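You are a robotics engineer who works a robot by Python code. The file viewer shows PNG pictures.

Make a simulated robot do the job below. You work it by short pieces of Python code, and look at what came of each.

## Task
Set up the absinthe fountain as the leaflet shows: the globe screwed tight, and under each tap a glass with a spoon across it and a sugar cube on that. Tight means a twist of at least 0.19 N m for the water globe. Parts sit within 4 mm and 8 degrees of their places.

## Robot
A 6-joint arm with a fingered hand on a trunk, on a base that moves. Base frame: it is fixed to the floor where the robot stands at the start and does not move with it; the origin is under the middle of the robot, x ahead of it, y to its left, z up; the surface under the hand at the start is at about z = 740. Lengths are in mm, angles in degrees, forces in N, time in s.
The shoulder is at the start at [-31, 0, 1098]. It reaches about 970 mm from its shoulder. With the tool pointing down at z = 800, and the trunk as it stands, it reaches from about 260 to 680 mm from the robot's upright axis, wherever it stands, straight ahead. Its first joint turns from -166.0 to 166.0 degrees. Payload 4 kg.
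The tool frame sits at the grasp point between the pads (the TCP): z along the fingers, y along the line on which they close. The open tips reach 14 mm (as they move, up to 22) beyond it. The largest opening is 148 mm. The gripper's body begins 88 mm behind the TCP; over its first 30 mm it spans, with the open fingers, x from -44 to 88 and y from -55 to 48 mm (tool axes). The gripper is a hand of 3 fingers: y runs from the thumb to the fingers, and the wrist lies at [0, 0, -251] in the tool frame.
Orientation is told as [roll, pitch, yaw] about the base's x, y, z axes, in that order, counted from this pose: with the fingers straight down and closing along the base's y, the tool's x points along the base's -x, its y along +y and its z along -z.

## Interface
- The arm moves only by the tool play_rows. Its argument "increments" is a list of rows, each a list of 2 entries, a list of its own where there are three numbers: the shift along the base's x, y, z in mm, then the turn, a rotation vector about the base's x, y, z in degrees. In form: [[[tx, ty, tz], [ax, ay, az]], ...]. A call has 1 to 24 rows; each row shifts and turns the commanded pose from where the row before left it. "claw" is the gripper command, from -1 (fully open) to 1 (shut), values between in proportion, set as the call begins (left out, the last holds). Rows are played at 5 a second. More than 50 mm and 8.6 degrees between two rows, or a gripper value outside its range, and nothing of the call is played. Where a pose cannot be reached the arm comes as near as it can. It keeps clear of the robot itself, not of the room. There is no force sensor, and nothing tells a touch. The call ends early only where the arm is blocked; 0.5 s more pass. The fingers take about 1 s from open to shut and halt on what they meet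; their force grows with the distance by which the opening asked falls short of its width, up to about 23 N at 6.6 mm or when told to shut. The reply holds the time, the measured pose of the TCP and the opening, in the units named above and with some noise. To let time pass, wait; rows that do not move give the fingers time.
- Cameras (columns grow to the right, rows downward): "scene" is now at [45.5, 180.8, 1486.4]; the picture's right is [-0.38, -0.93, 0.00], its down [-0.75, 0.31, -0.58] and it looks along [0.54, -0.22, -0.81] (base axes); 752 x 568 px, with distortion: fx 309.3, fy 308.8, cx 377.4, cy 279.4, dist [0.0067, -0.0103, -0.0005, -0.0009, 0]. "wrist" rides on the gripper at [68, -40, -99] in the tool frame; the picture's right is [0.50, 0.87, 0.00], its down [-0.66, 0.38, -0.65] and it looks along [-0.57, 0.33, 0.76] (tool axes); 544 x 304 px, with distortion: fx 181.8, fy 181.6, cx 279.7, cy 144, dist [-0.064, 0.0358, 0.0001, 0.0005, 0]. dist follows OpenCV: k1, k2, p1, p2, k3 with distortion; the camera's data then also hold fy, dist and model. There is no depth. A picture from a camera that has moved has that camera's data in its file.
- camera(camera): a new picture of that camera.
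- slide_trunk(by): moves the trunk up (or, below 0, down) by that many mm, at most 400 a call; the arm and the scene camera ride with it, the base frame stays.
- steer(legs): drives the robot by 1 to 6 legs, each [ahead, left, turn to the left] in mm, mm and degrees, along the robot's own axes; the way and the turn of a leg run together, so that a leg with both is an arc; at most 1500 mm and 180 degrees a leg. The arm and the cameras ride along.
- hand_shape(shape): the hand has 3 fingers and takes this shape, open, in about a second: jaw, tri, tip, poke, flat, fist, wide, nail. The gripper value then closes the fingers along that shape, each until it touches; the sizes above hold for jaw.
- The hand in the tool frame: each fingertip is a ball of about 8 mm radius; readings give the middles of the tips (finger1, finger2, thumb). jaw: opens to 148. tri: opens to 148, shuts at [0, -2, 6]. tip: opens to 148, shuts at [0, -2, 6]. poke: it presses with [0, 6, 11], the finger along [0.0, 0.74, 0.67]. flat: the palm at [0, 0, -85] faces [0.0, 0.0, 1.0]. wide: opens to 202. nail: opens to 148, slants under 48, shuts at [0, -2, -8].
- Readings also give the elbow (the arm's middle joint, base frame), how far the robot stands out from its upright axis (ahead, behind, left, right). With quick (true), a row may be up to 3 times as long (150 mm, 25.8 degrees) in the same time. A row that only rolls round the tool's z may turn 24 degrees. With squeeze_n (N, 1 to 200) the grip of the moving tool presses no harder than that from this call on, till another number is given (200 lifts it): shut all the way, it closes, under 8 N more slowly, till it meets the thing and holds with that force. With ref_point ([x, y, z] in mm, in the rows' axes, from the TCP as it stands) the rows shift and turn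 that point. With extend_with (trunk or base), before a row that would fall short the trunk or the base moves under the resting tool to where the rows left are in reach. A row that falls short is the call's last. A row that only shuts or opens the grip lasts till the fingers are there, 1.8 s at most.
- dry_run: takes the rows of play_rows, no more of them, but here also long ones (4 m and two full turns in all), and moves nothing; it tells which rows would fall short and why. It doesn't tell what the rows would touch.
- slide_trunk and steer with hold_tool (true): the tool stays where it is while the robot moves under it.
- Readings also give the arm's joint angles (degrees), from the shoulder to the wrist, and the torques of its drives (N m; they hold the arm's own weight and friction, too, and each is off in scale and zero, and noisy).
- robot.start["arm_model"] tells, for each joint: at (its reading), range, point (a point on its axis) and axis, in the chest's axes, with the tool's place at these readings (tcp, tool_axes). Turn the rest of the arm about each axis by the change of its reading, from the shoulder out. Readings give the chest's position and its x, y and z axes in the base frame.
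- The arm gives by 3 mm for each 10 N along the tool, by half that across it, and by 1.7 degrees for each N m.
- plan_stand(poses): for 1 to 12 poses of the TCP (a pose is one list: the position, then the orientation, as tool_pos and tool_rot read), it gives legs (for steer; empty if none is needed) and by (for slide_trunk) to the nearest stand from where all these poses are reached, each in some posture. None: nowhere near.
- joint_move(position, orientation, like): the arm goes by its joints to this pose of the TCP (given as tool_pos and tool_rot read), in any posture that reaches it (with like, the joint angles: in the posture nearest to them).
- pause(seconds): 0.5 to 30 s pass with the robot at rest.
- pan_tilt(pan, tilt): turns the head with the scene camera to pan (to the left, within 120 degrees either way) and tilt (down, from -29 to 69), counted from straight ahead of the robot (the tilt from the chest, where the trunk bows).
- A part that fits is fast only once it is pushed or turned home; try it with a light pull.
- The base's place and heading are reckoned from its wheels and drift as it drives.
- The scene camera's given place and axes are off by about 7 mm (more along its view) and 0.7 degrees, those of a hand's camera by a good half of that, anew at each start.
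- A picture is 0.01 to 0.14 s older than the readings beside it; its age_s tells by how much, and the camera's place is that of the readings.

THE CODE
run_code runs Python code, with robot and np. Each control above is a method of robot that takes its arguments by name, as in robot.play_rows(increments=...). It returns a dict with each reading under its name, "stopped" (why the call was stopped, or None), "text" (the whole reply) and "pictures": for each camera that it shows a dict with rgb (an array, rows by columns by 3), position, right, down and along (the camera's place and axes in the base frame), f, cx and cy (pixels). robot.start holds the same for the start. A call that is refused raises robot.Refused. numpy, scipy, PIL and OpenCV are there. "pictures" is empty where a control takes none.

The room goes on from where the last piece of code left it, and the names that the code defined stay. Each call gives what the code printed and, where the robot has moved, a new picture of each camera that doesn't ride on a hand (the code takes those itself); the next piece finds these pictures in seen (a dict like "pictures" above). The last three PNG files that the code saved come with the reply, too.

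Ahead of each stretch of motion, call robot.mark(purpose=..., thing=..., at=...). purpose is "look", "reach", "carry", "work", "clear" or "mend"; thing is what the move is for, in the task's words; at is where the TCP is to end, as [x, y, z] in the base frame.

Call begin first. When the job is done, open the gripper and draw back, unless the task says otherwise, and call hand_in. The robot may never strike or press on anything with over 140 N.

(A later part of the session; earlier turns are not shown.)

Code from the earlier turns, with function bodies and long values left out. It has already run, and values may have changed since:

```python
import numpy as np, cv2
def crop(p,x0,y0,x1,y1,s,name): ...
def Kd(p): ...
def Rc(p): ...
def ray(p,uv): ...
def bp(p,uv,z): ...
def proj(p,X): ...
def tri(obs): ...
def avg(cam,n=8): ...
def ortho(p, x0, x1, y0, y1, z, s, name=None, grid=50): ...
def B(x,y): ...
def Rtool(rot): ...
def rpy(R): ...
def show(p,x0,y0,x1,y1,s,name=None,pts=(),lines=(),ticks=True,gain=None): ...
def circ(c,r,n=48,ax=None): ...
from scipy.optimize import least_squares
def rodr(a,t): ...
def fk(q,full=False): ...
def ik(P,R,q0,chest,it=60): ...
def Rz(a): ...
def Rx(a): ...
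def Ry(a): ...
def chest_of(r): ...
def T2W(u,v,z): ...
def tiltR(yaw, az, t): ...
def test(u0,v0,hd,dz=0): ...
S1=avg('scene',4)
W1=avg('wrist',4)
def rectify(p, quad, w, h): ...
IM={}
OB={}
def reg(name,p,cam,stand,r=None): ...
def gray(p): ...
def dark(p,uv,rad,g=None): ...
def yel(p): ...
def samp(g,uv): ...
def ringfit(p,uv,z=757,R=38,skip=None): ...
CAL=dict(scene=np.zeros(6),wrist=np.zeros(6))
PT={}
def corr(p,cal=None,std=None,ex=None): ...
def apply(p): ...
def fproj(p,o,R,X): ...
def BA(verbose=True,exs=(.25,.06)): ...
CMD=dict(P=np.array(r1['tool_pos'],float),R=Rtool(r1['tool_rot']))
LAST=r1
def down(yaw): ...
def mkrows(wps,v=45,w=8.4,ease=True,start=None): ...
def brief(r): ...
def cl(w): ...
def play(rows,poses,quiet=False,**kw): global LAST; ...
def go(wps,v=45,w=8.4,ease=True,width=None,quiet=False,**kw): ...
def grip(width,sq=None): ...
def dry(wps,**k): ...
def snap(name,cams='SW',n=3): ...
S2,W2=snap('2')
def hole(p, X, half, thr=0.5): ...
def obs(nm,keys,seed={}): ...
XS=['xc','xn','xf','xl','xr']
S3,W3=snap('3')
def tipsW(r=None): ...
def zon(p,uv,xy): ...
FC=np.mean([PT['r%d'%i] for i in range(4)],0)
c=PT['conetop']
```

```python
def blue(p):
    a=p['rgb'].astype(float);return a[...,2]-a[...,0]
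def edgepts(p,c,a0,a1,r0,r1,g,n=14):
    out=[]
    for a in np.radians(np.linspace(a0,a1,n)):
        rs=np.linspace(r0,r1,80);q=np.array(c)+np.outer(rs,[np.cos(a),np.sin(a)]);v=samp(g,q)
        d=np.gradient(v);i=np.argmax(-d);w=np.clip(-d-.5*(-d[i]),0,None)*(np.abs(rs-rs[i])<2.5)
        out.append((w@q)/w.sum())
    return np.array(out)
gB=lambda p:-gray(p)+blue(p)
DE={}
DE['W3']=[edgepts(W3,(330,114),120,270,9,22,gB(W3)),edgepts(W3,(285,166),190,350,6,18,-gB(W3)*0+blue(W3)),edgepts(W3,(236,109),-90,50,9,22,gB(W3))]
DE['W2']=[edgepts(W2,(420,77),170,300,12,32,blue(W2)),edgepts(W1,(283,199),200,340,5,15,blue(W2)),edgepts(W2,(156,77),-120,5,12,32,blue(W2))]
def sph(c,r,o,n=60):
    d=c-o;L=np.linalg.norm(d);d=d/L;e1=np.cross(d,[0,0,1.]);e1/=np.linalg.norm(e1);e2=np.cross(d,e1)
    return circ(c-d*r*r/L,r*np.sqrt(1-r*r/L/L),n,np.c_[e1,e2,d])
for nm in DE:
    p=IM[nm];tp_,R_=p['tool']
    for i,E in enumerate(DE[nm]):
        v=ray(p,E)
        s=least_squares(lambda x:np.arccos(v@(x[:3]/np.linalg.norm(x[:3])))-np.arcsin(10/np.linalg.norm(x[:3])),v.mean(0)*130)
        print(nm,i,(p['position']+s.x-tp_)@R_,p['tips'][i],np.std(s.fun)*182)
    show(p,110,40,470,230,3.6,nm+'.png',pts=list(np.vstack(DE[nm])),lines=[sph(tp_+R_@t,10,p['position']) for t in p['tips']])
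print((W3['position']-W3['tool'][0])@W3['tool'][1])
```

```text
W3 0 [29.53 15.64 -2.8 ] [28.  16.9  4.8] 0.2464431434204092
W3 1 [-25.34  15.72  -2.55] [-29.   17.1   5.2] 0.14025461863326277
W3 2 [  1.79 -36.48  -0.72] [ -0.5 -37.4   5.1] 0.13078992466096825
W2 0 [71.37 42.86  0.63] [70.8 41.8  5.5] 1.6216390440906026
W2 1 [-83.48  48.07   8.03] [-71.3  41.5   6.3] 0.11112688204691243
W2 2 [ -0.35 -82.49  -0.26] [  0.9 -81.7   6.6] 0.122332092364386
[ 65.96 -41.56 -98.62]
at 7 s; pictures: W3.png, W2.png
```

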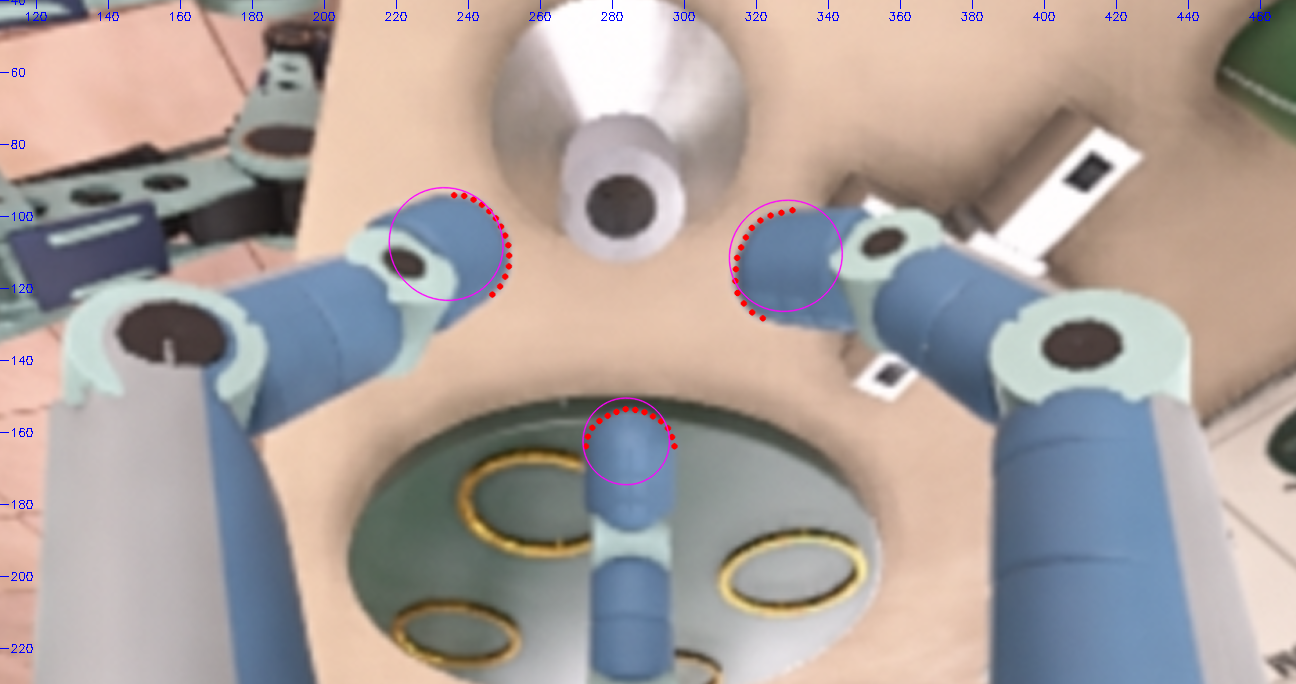

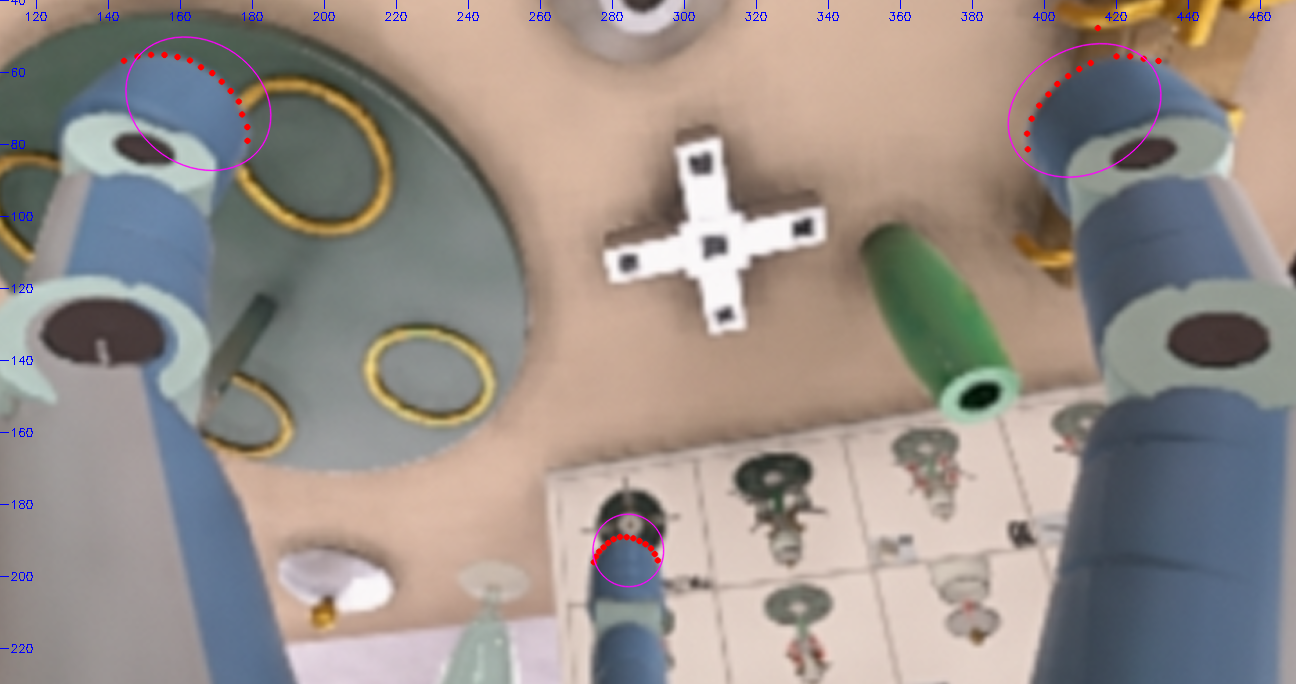

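```python
EXTRA=[lambda cal,P:np.array([(P('tNL')[2]-740)/4,(P('conetop')[2]-55-740)/3.5])]
BA(False);print(PT['conetop'],CAL)
def off(): return np.array(LAST['tool_pos'])-CMD['P']
c=PT['conetop']
tgt=np.array([c[0],c[1],c[2]-5])+down(-76)@[0,1.5,0]
go([(tgt-off()*[1,1,.5],down(-76))],v=30)
grip(0,15)
S4,W4=snap('4')
show(W4,140,20,430,230,4.5,'a.png',pts=[c],lines=[circ(c,8.5),circ(c,16),circ(c-[0,0,55],40)])
```

```text
[438.66 130.61 796.78] {'scene': array([-9.71,  4.26, -2.09,  0.45, -0.7 , -0.41]), 'wrist': array([-3.97, -0.81,  2.1 , -0.44,  0.01,  0.12])}
t 8.1 pos [437.7, 129.0, 790.7] rot [-0.1, 0.1, -76.0] err [ 0.19 -0.57 -0.58] [0.07 0.12 0.  ] w 63.3  
  tips [[33.8, 20.4, 5.9], [-34.8, 20.5, 5.0], [0.4, -40.5, 5.2]] q [-18.6, 31.5, 0.0, 123.4, -9.6, 16.8, 49.3] tau [0.1, -16.63, -0.58, -2.92, -0.08, -0.02, -0.05]
t 10.2 pos [438.3, 130.2, 788.8] rot [0.0, 0.1, -76.0] err [ 0.79  0.63 -2.48] [0.1  0.02 0.  ] w 26.8  
  tips [[18.0, 9.5, 5.1], [-18.2, 11.6, 4.6], [-0.7, -19.6, 4.1]] q [-18.6, 31.6, 0.0, 123.4, -9.7, 16.6, 49.4] tau [-0.49, -17.31, -0.53, -3.19, -0.08, -0.05, -0.02]
at 10 s; pictures: scene, a.png
```

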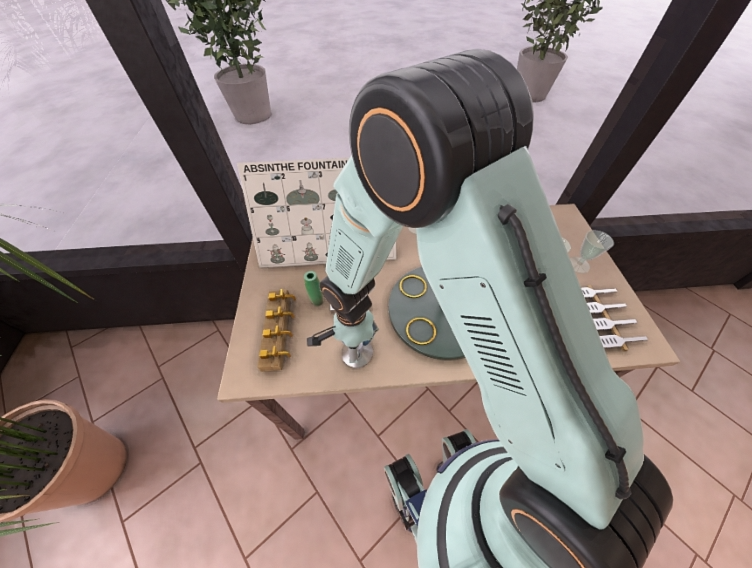

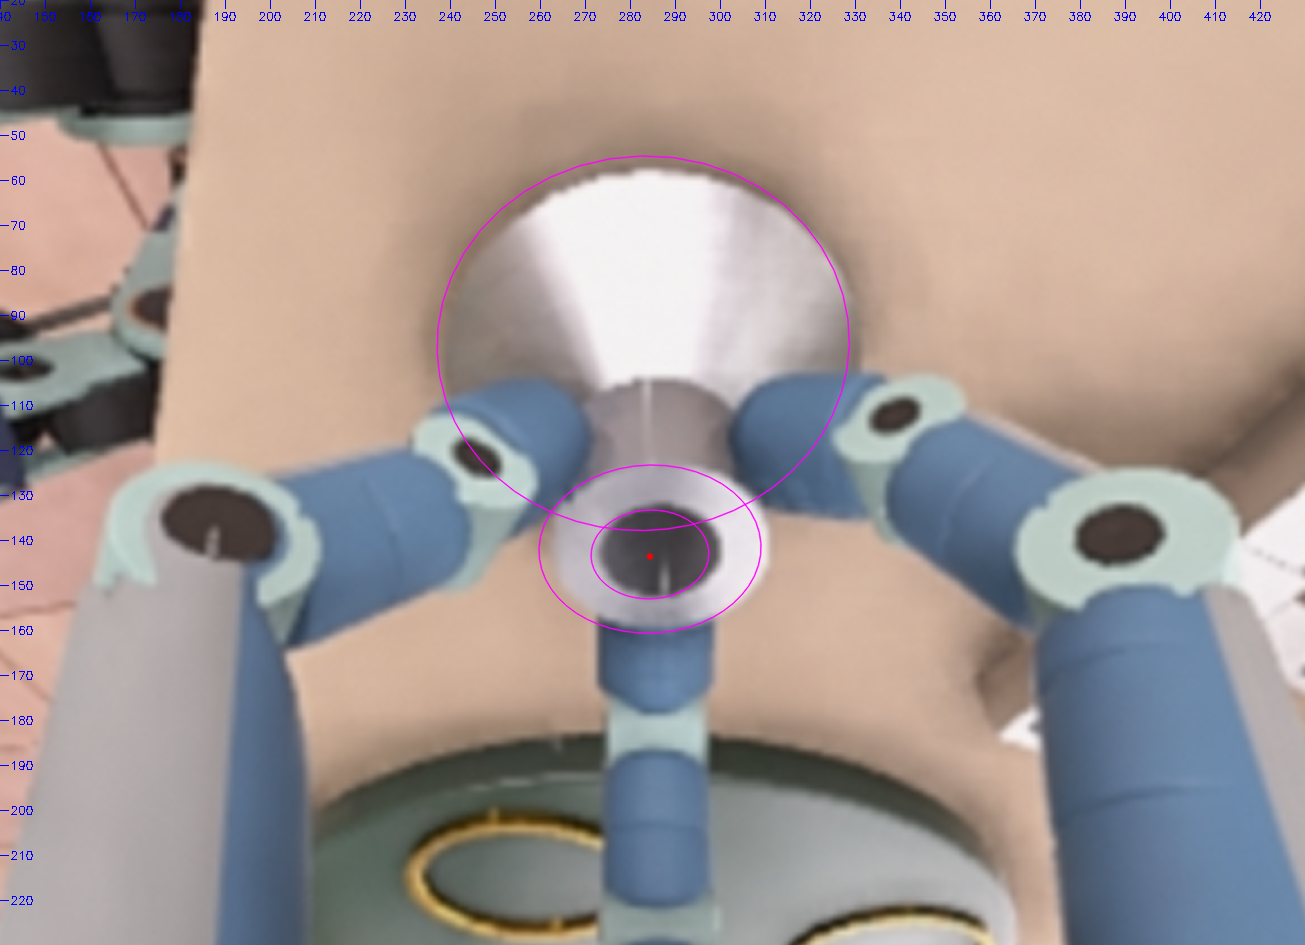

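```python
FC=np.mean([PT['r%d'%i] for i in range(4)],0);print(FC)
robot.mark(purpose='carry',thing='fountain foot (cone) onto the rod',at=[FC[0],FC[1],895])
go([([438,129.5,850],None,35),([470,97,960],None),([535,28,1030],None),([FC[0],FC[1],1032],None)])
S5,W5=snap('5')
show(W5,100,0,470,230,3.6,'a.png',pts=list(PT.values()))
show(S5,390,170,530,320,7,'b.png',lines=[circ([*FC[:2],z],7) for z in (760,940,965)])
```

```text
[619.54 -58.63 763.02]
t 12.9 pos [620.0, -58.7, 1032.1] rot [-0.1, 0.3, -76.0] err [ 0.46 -0.07  0.1 ] [0.27 0.17 0.  ] w 26.8  
  tips [[18.0, 9.5, 5.1], [-18.2, 11.6, 4.6], [-0.7, -19.6, 4.1]] q [18.5, 6.7, 0.0, 109.9, 3.8, 55.0, 1.2] tau [0.48, -13.52, -0.29, -7.26, -0.05, 0.01, -0.03]
at 13 s; pictures: scene, a.png, b.png
```

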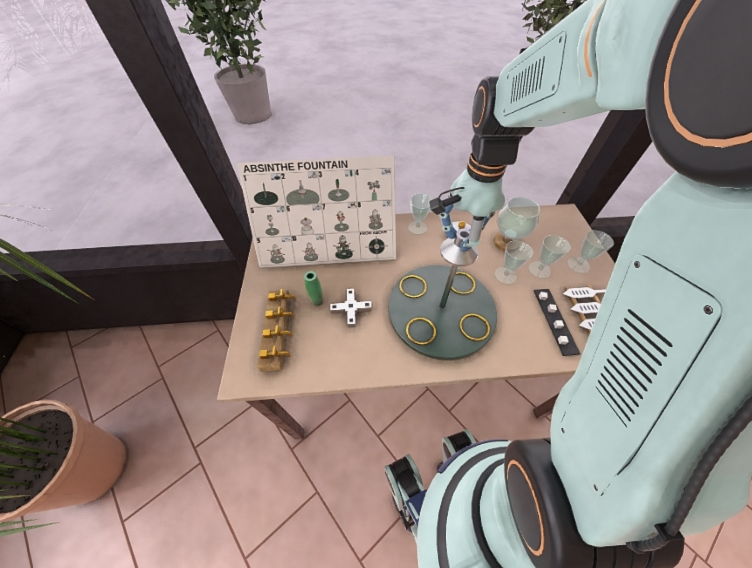

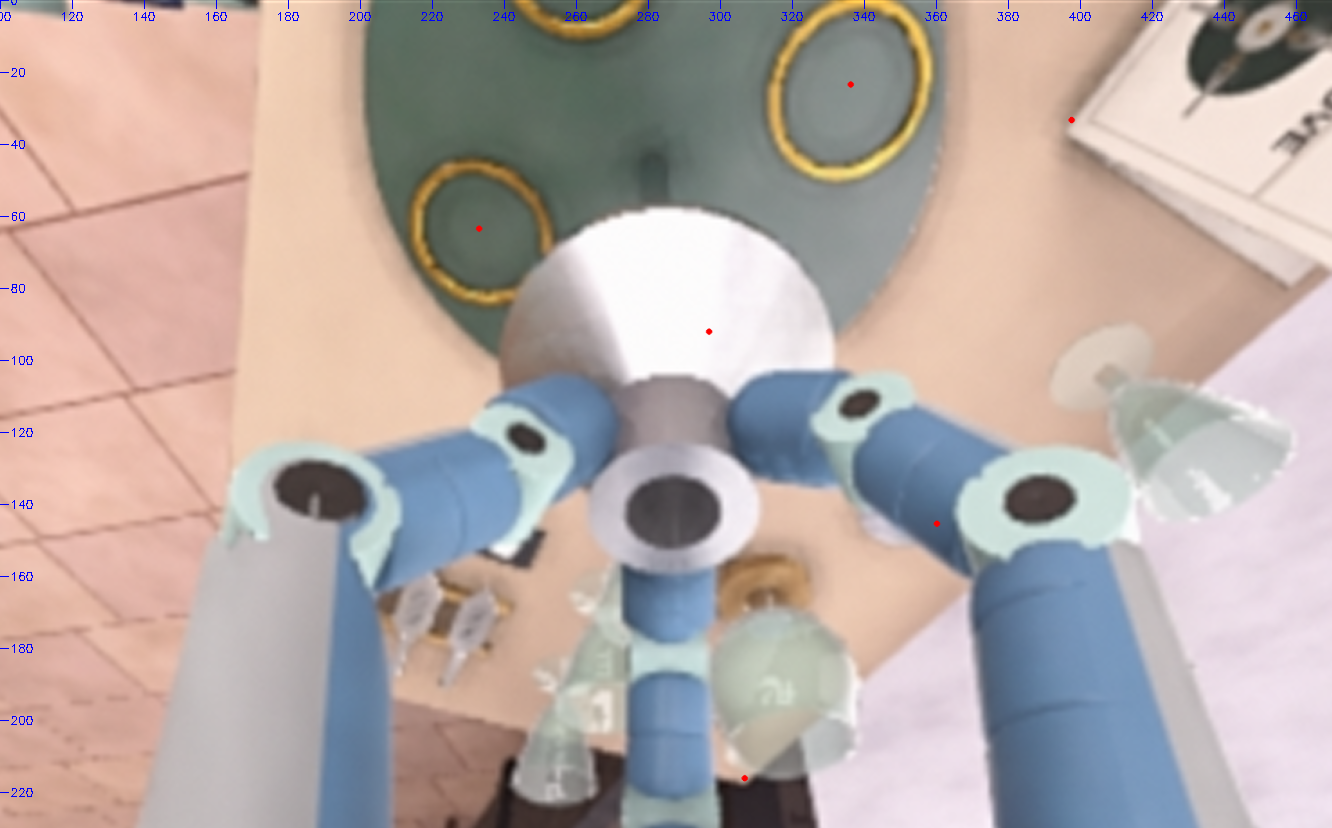

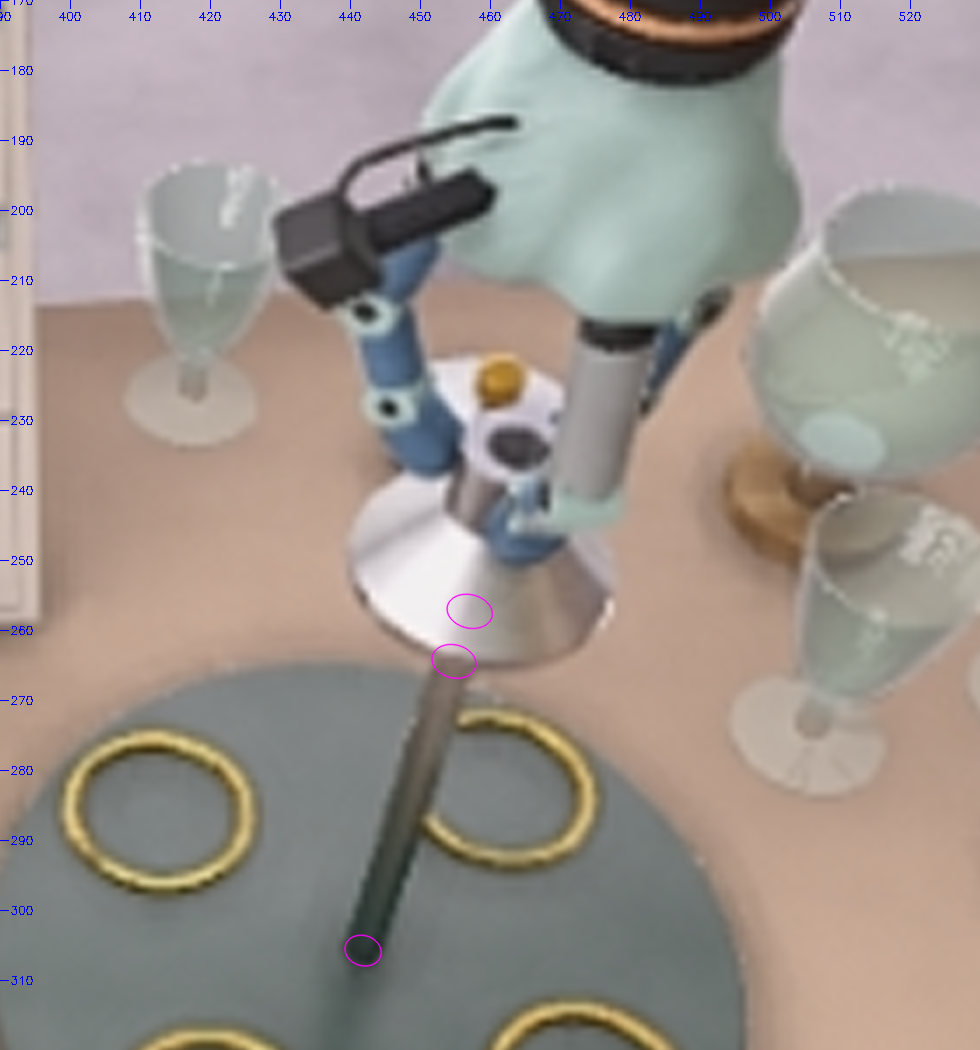

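```python
obs('W5',['r0','r2'])
obs('S5',XS+['r0','r1','r2','r3','coltop'])
OB['W5']['lBR']=((396.3,36),1.5)
f=hole(W5,bp(W5,(287,142),1040),12);OB['W5']['h5']=(f[0],.3)
OB['S5']['h5']=(dark(S5,(464,233.7),4.5),.4);print(OB['S5']['h5'])
BA()
FC=np.mean([PT['r%d'%i] for i in range(4)],0);print('FC',FC)
h=PT['h5']
show(W5,225,30,345,170,7,'a.png',lines=[circ(h,8.5),circ(h,15.5),circ(h-[0,0,20],15.5),circ(h-[0,0,52],40),circ([*FC[:2],761],7),circ([*FC[:2],800],7)])
show(S5,430,215,490,280,14,'b.png',lines=[circ(h,8.5),circ(h-[0,0,52],40),circ(h-[0,0,55],40)])
```

```text
W5 r0 (array([335.66,  25.97]), np.float64(35.46989291450905), 46, np.float64(0.16762338436717328))
W5 r2 (array([233.69,  65.53]), np.float64(35.083472730009944), 52, np.float64(0.19196208825353628))
S5 xc (array([350.37, 305.12]), np.float64(107.35624093755754))
S5 xn (array([350.77, 319.78]), np.float64(82.99589864011445))
S5 xf (array([349.92, 291.61]), np.float64(75.91940692519766))
S5 xl (array([333.85, 306.2 ]), np.float64(83.69088025715169))
S5 xr (array([366.59, 304.07]), np.float64(98.61199778249356))
S5 r0 (array([412.57, 285.7 ]), np.float64(35.38306499757219), 60, np.float64(0.19127269195165034))
S5 r1 (array([420.47, 330.28]), np.float64(35.35801866910067), 60, np.float64(0.11487058122861665))
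S5 r2 (array([474.16, 326.33]), np.float64(35.48245727950253), 60, np.float64(0.17453301890770617))
S5 r3 (array([461.17, 282.35]), np.float64(35.613977667211934), 43, np.float64(0.21836615148606997))
S5 coltop (array([309.75, 275.45]), np.float64(220.10603017006522))
(array([464.05, 234.06]), 0.4)
S0 rms 0.27 {}
W0 rms 0.30 {}
S1 rms 0.30 {}
W1 rms 0.49 {}
W2 rms 0.24 {}
W3 rms 0.31 {'xr': (-1.0, 0.2)}
S5 rms 0.04 {}
W5 rms 0.17 {}
cal {'scene': array([-10.45,   3.81,  -6.25,   0.43,  -0.55,  -0.43]), 'wrist': array([-4.44,  0.23,  1.2 , -0.24, -0.07,  0.08])} sd [3.69 3.15 2.89 0.21 0.26 0.17 1.01 1.68 2.05 0.14 0.22 0.14] std {0: array([-4.12,  6.63,  0.49]), 1: array([0., 0., 0.])}
xc [560.05 182.21 760.68] [0.79 0.63 2.51]
xn [517.09 168.01 760.68] [0.68 0.56 2.51]
xf [602.62 196.62 760.69] [0.93 0.73 2.51]
xl [545.66 225.33 760.7 ] [0.83 0.62 2.51]
xr [574.48 140.08 760.65] [0.79 0.62 2.51]
conetop [438.59 129.67 795.96] [0.49 0.55 2.44]
coltop [562.18 282.71 861.76] [1.02 1.01 2.63]
r0 [665.25  28.47 761.36] [0.71 0.8  2.62]
r1 [531.08 -16.72 761.38] [0.73 0.69 2.62]
r2 [ 576.75 -151.22  761.36] [0.98 0.95 2.63]
r3 [ 710.94 -105.29  761.36] [1.29 1.28 2.63]
tNL [249.87 411.9  738.89] [1.78 2.71 3.13]
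tFR [1183.45 -474.32  738.89] [8.18 5.96 3.14]
lBL [627.68 495.29 747.16] [3.89 4.06 5.95]
lBR [763.49 100.44 747.66] [4.5  1.8  6.06]
lTL [ 766.39  539.64 1009.31] [3.96 3.68 3.74]
lTR [ 902.39  146.28 1006.91] [8.68 2.41 4.42]
knob [930.37 -84.94 779.87] [5.52 2.9  4.23]
h5 [ 621.37  -60.13 1036.65] [1.91 1.6  3.51]
FC [621.   -61.19 761.37]
at 13 s; pictures: a.png, b.png
```

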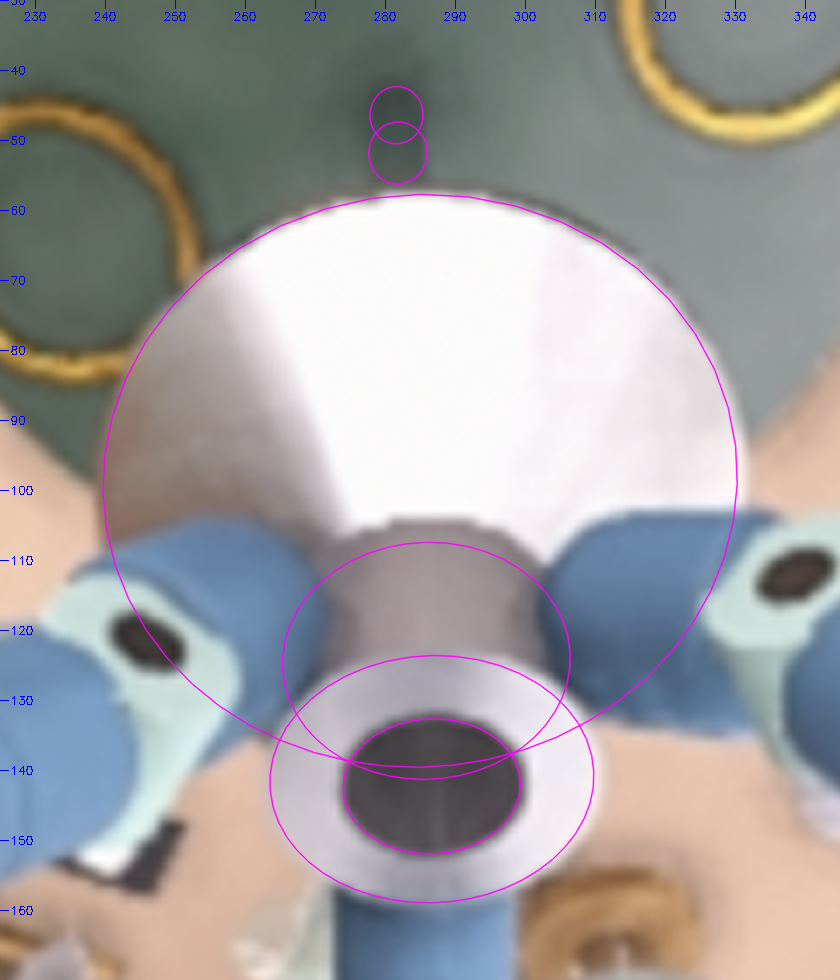

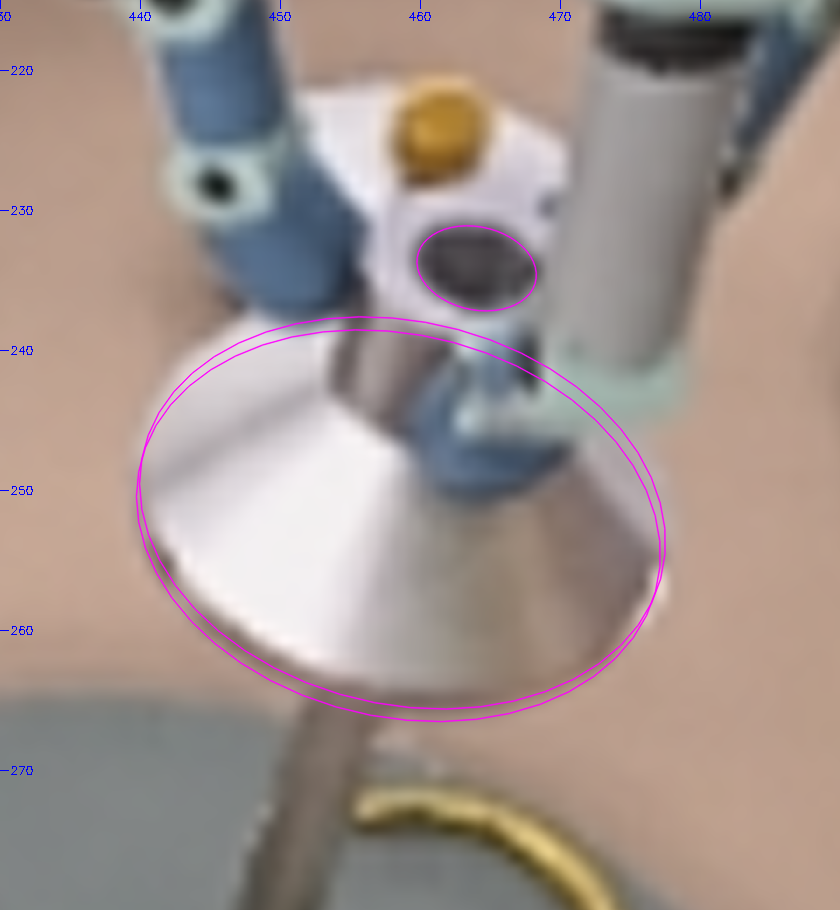

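```python
print('rod top',zon(S1,(457.3,256.8),FC[:2]),'shoulder',zon(S1,(454.8,264),FC[:2]))
P=CMD['P']+[0.3,-1.8,0]
go([([P[0],P[1],1020],None,12),([P[0],P[1],1005],None,8)],ease=False)
if abs(off()[2])<2.5:
    go([([P[0],P[1],980],None,9)],ease=False)
S6,W6=snap('6',n=2)
show(W6,200,20,370,180,6,'a.png')
show(S6,420,215,500,315,10,'b.png')
```

```text
rod top (np.float64(965.9882766270515), np.float64(0.13675276125083174)) shoulder (np.float64(940.4748575560018), np.float64(0.5728754744540927))
t 13.8 pos [619.7, -60.0, 1003.7] rot [0.0, 0.2, -76.0] err [-0.14  0.43 -1.3 ] [ 0.19  0.05 -0.  ] w 26.8  
  tips [[18.0, 9.5, 5.1], [-18.2, 11.6, 4.6], [-0.7, -19.6, 4.1]] q [18.4, 8.8, 0.0, 112.0, 3.8, 50.8, 1.1] tau [0.97, -14.69, -0.07, -7.02, 0.05, -0.01, -0.1]
t 14.8 pos [620.5, -60.0, 980.7] rot [0.1, 0.2, -76.0] err [0.66 0.43 0.7 ] [ 0.22 -0.05 -0.  ] w 27.1  
  tips [[18.0, 9.5, 5.1], [-18.2, 11.6, 4.6], [-0.7, -19.6, 4.1]] q [18.3, 11.0, 0.0, 113.5, 4.0, 47.1, 0.9] tau [0.94, -15.11, -0.16, -6.1, -0.04, -0.02, -0.07]
at 15 s; pictures: scene, a.png, b.png
```

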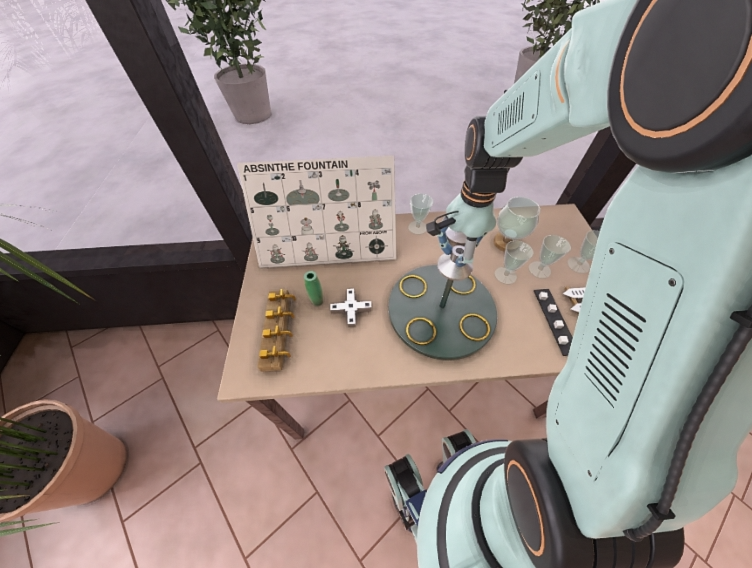

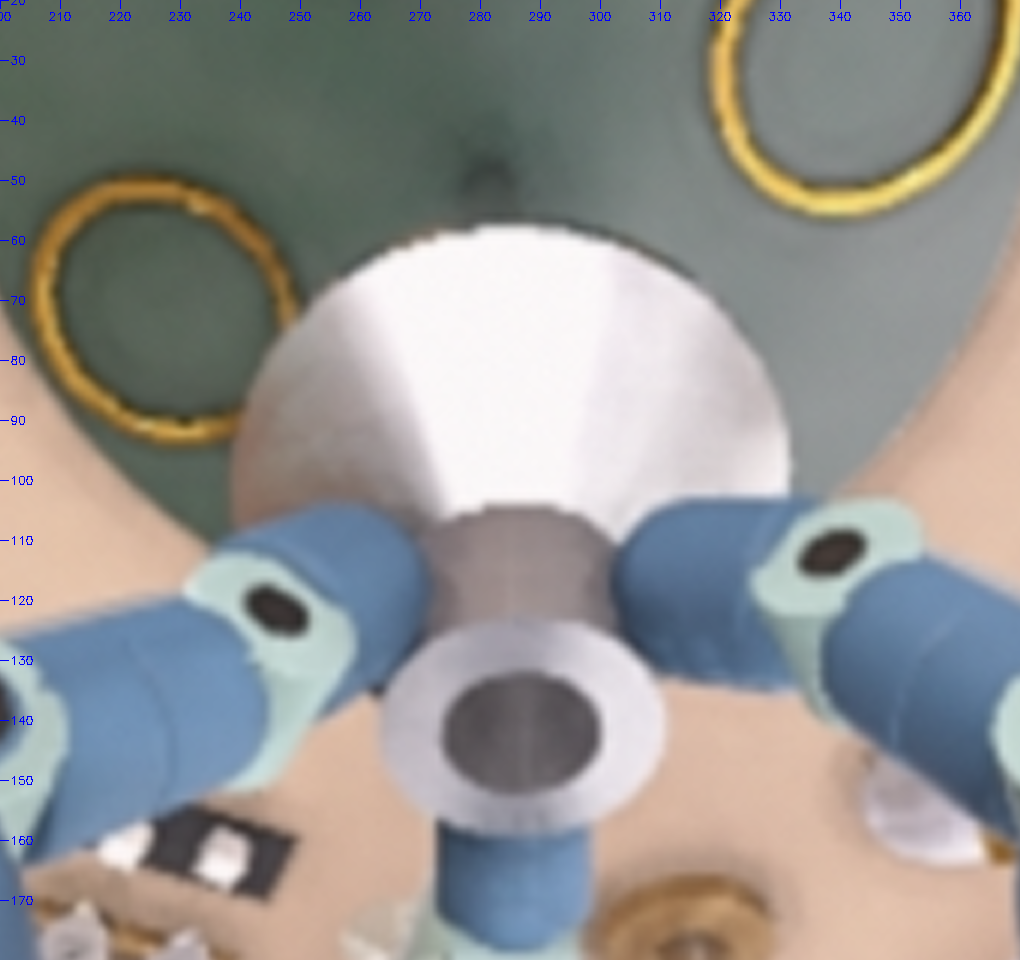

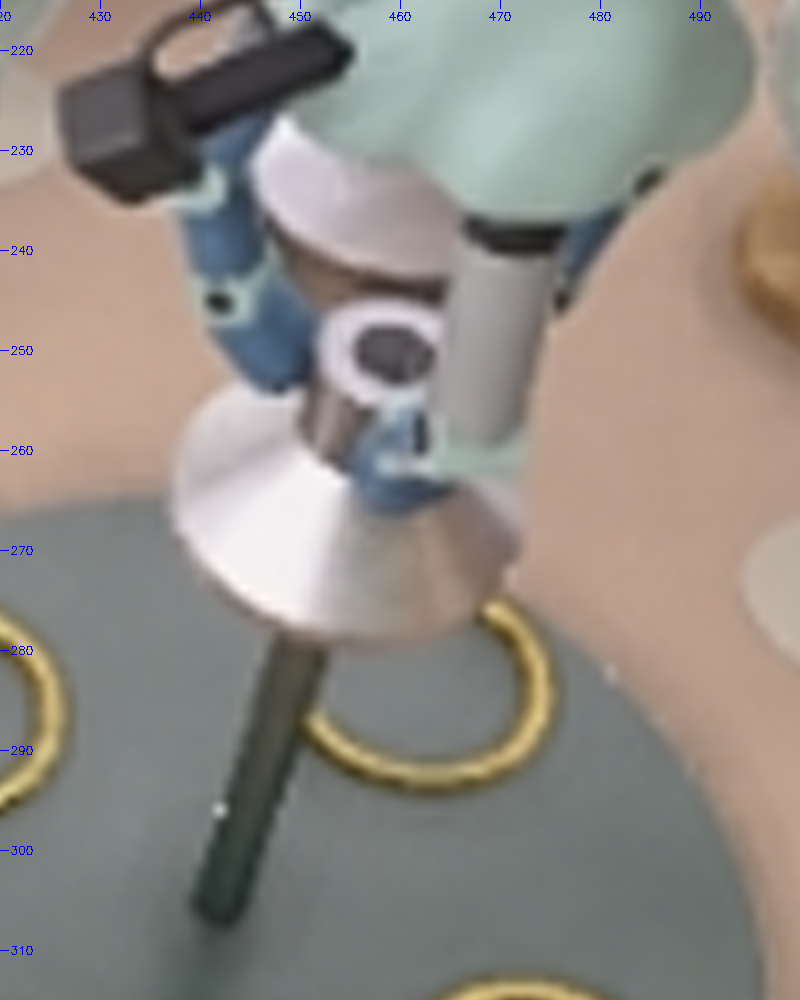

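```python
go([([P[0],P[1],935],None,22)])
S7,W7=snap('7',n=3)
show(W7,220,100,350,260,6,'a.png',lines=[circ([*FC[:2],z],7) for z in (945,965)])
show(S7,420,215,500,315,10,'b.png')
```

```text
t 16.1 pos [621.2, -60.0, 935.1] rot [0.0, 0.2, -76.0] err [1.36 0.43 0.1 ] [ 0.19  0.05 -0.  ] w 27.5  
  tips [[16.9, 9.4, 4.7], [-19.5, 10.4, 5.2], [-0.7, -19.6, 4.1]] q [18.0, 15.6, 0.0, 115.6, 4.4, 40.4, 0.5] tau [0.81, -15.32, -0.25, -6.04, 0.02, -0.06, -0.1]
at 16 s; pictures: scene, a.png, b.png
```

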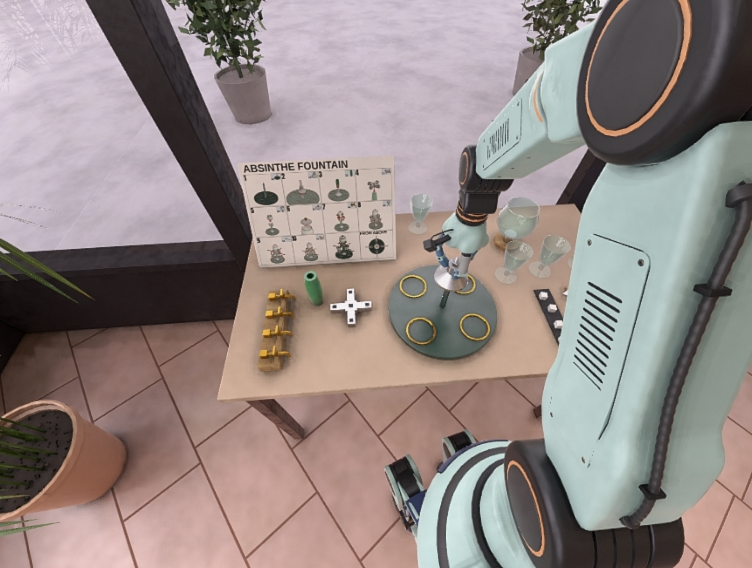

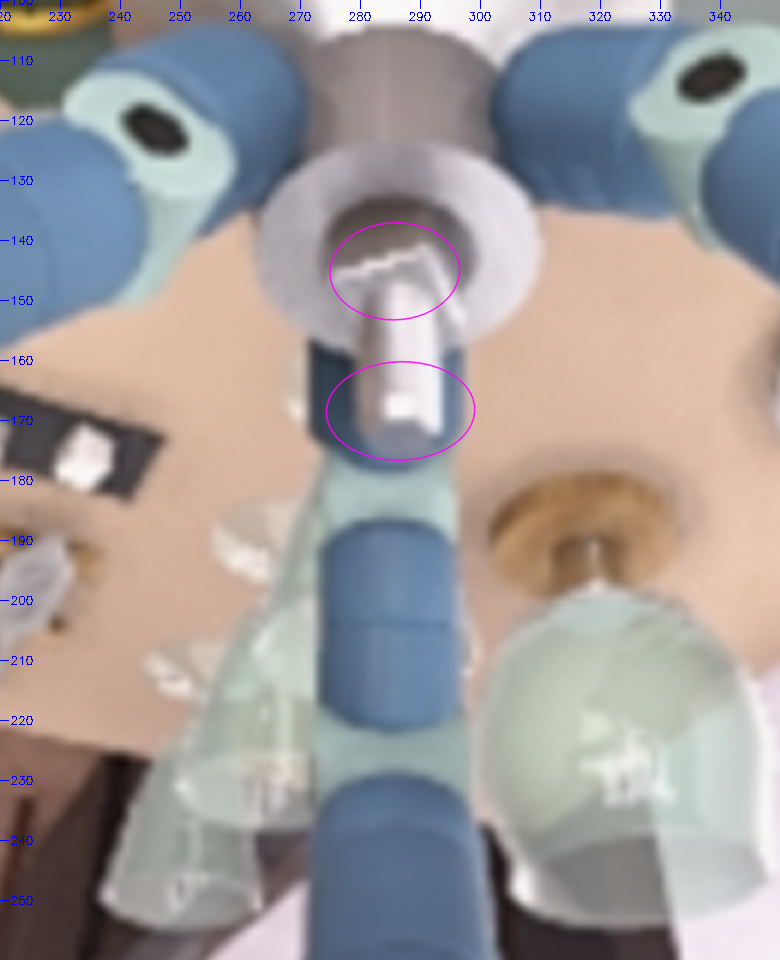

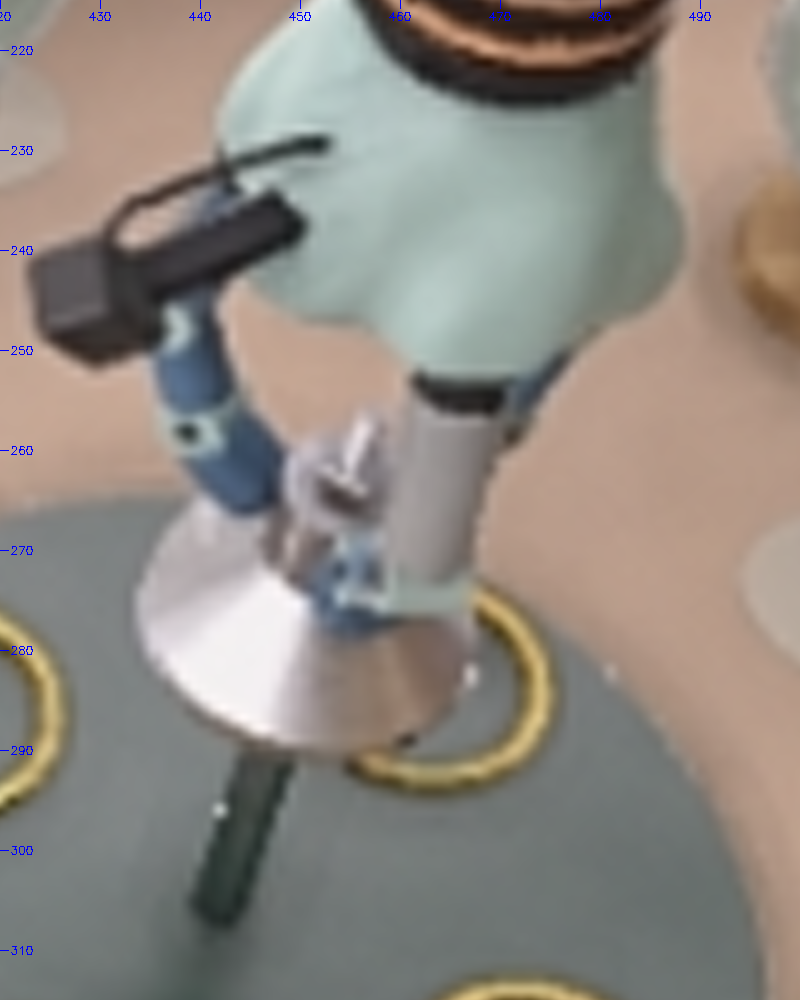

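```python
go([([P[0],P[1],887],None,20)])
S8,W8=snap('8',n=2)
show(W8,220,120,350,304,5,'a.png',lines=[circ([*FC[:2],z],4) for z in (945,965)])
robot.mark(purpose='clear',thing='fountain foot (cone)',at=[P[0],P[1],1000])
grip(40)
S9,W9=snap('9',n=2)
show(W9,180,20,390,230,4.5,'b.png',lines=[circ([*FC[:2],z],r_) for z,r_ in ((762,40),(814,16))])
show(S9,400,225,500,335,9,'c.png',lines=[circ([*FC[:2],z],r_) for z,r_ in ((762,40),(814,16))])
```

```text
t 17.2 pos [621.0, -60.3, 887.2] rot [0.0, 0.2, -75.9] err [1.16 0.13 0.2 ] [0.19 0.05 0.1 ] w 27.8  
  tips [[18.3, 9.6, 4.7], [-18.3, 10.6, 5.4], [-0.7, -19.6, 4.1]] q [17.7, 21.0, 0.0, 117.0, 5.1, 33.6, -0.1] tau [0.84, -15.62, -0.43, -5.44, 0.01, -0.31, 0.0]
t 18.2 pos [621.4, -60.1, 887.0] rot [0.1, 0.2, -76.0] err [1.56 0.33 0.  ] [ 0.22 -0.05 -0.  ] w 39.3  
  tips [[24.2, 14.3, 5.1], [-23.3, 13.2, 5.5], [0.7, -26.5, 6.2]] q [17.7, 21.1, 0.0, 116.9, 5.1, 33.5, -0.1] tau [1.07, -15.19, -0.45, -4.56, 0.01, 0.07, -0.08]
at 18 s; pictures: scene, a.png, b.png, c.png
```

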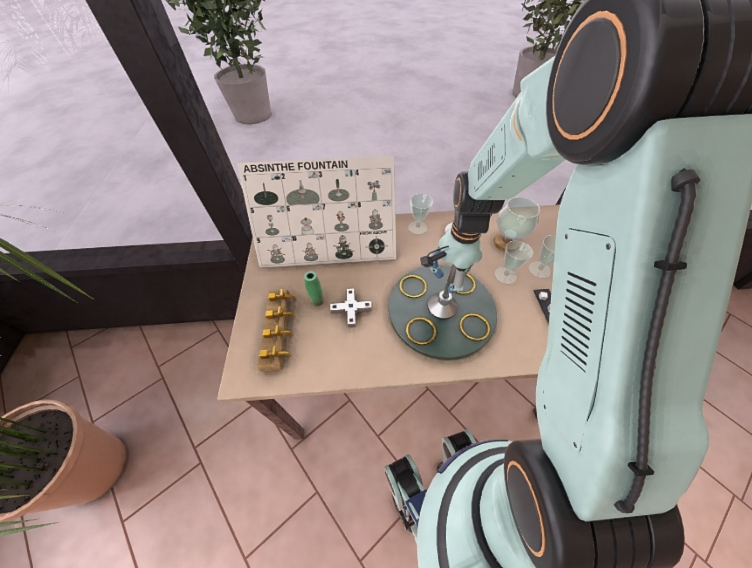

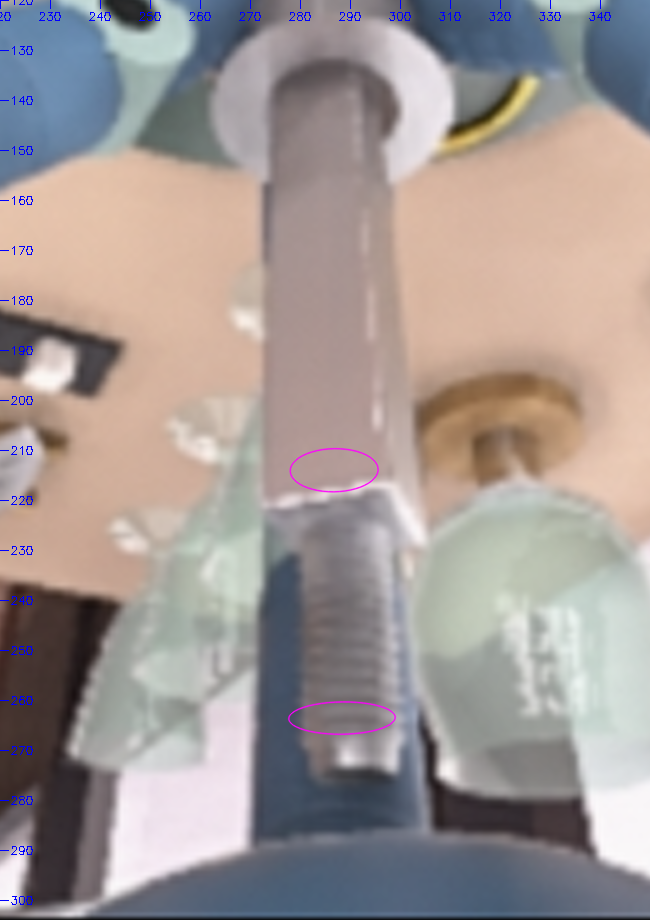

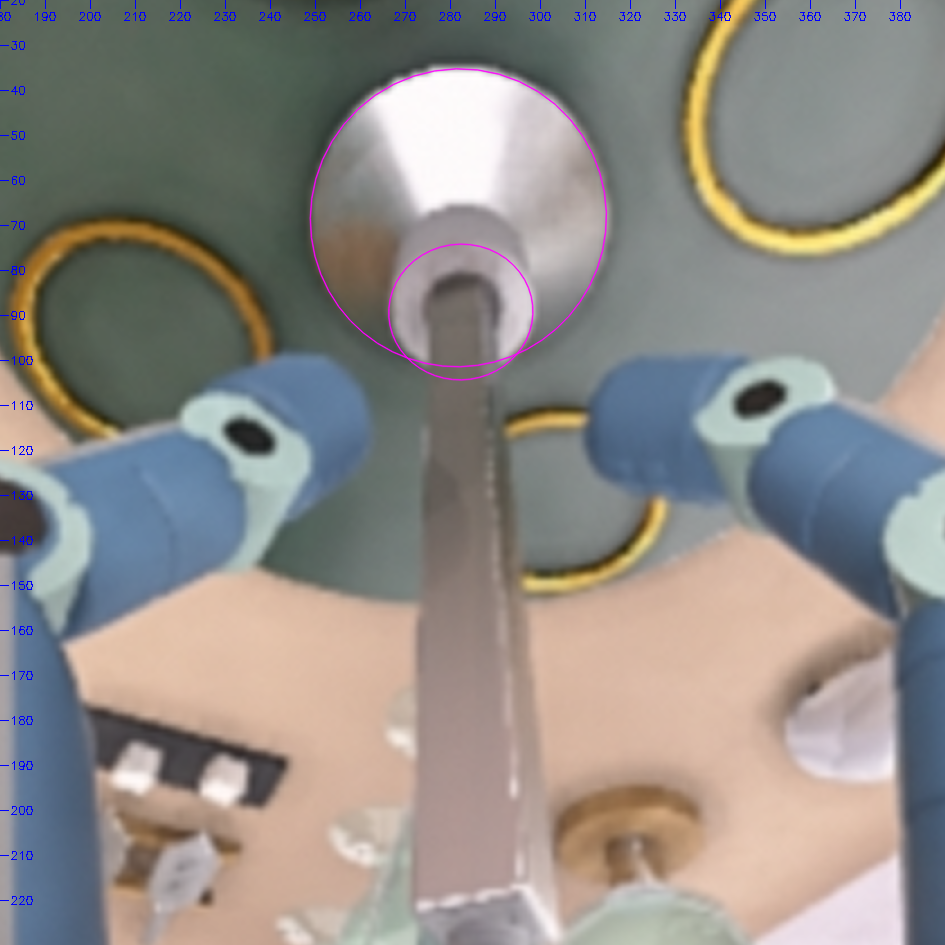

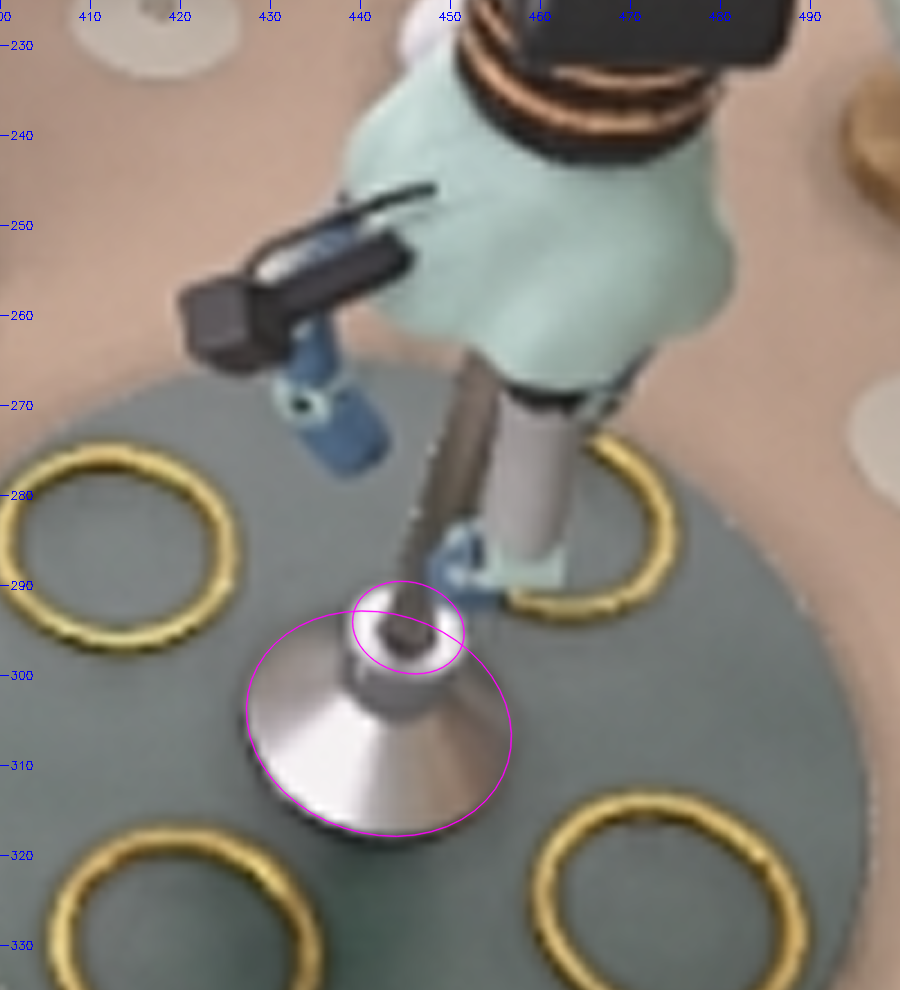

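```python
c=PT['coltop']
go([([P[0],P[1],975],None,35),([P[0]-3,P[1]+12,1000],None,35)],width=56,ease=False,quiet=True) if False else None
robot.mark(purpose='reach',thing='green column',at=[c[0],c[1],c[2]-10])
go([([P[0],P[1],990],None,38),([612,-20,1008],None),([575,200,965],None),([c[0],c[1],905],None)],width=60)
S10,W10=snap('10')
show(W10,0,0,544,304,2.5,'a.png',pts=list(PT.values()))
```

```text
t 21.2 pos [564.3, 285.1, 904.3] rot [0.0, 0.1, -76.0] err [ 2.12  2.39 -0.7 ] [0.1  0.02 0.  ] w 57.8  
  tips [[32.0, 18.6, 6.4], [-31.6, 19.2, 6.4], [0.3, -37.7, 6.6]] q [-18.1, 38.8, 0.0, 78.2, -3.4, 54.6, 41.6] tau [0.07, -21.3, -0.35, -6.32, 0.13, 0.05, -0.09]
at 21 s; pictures: scene, a.png
```

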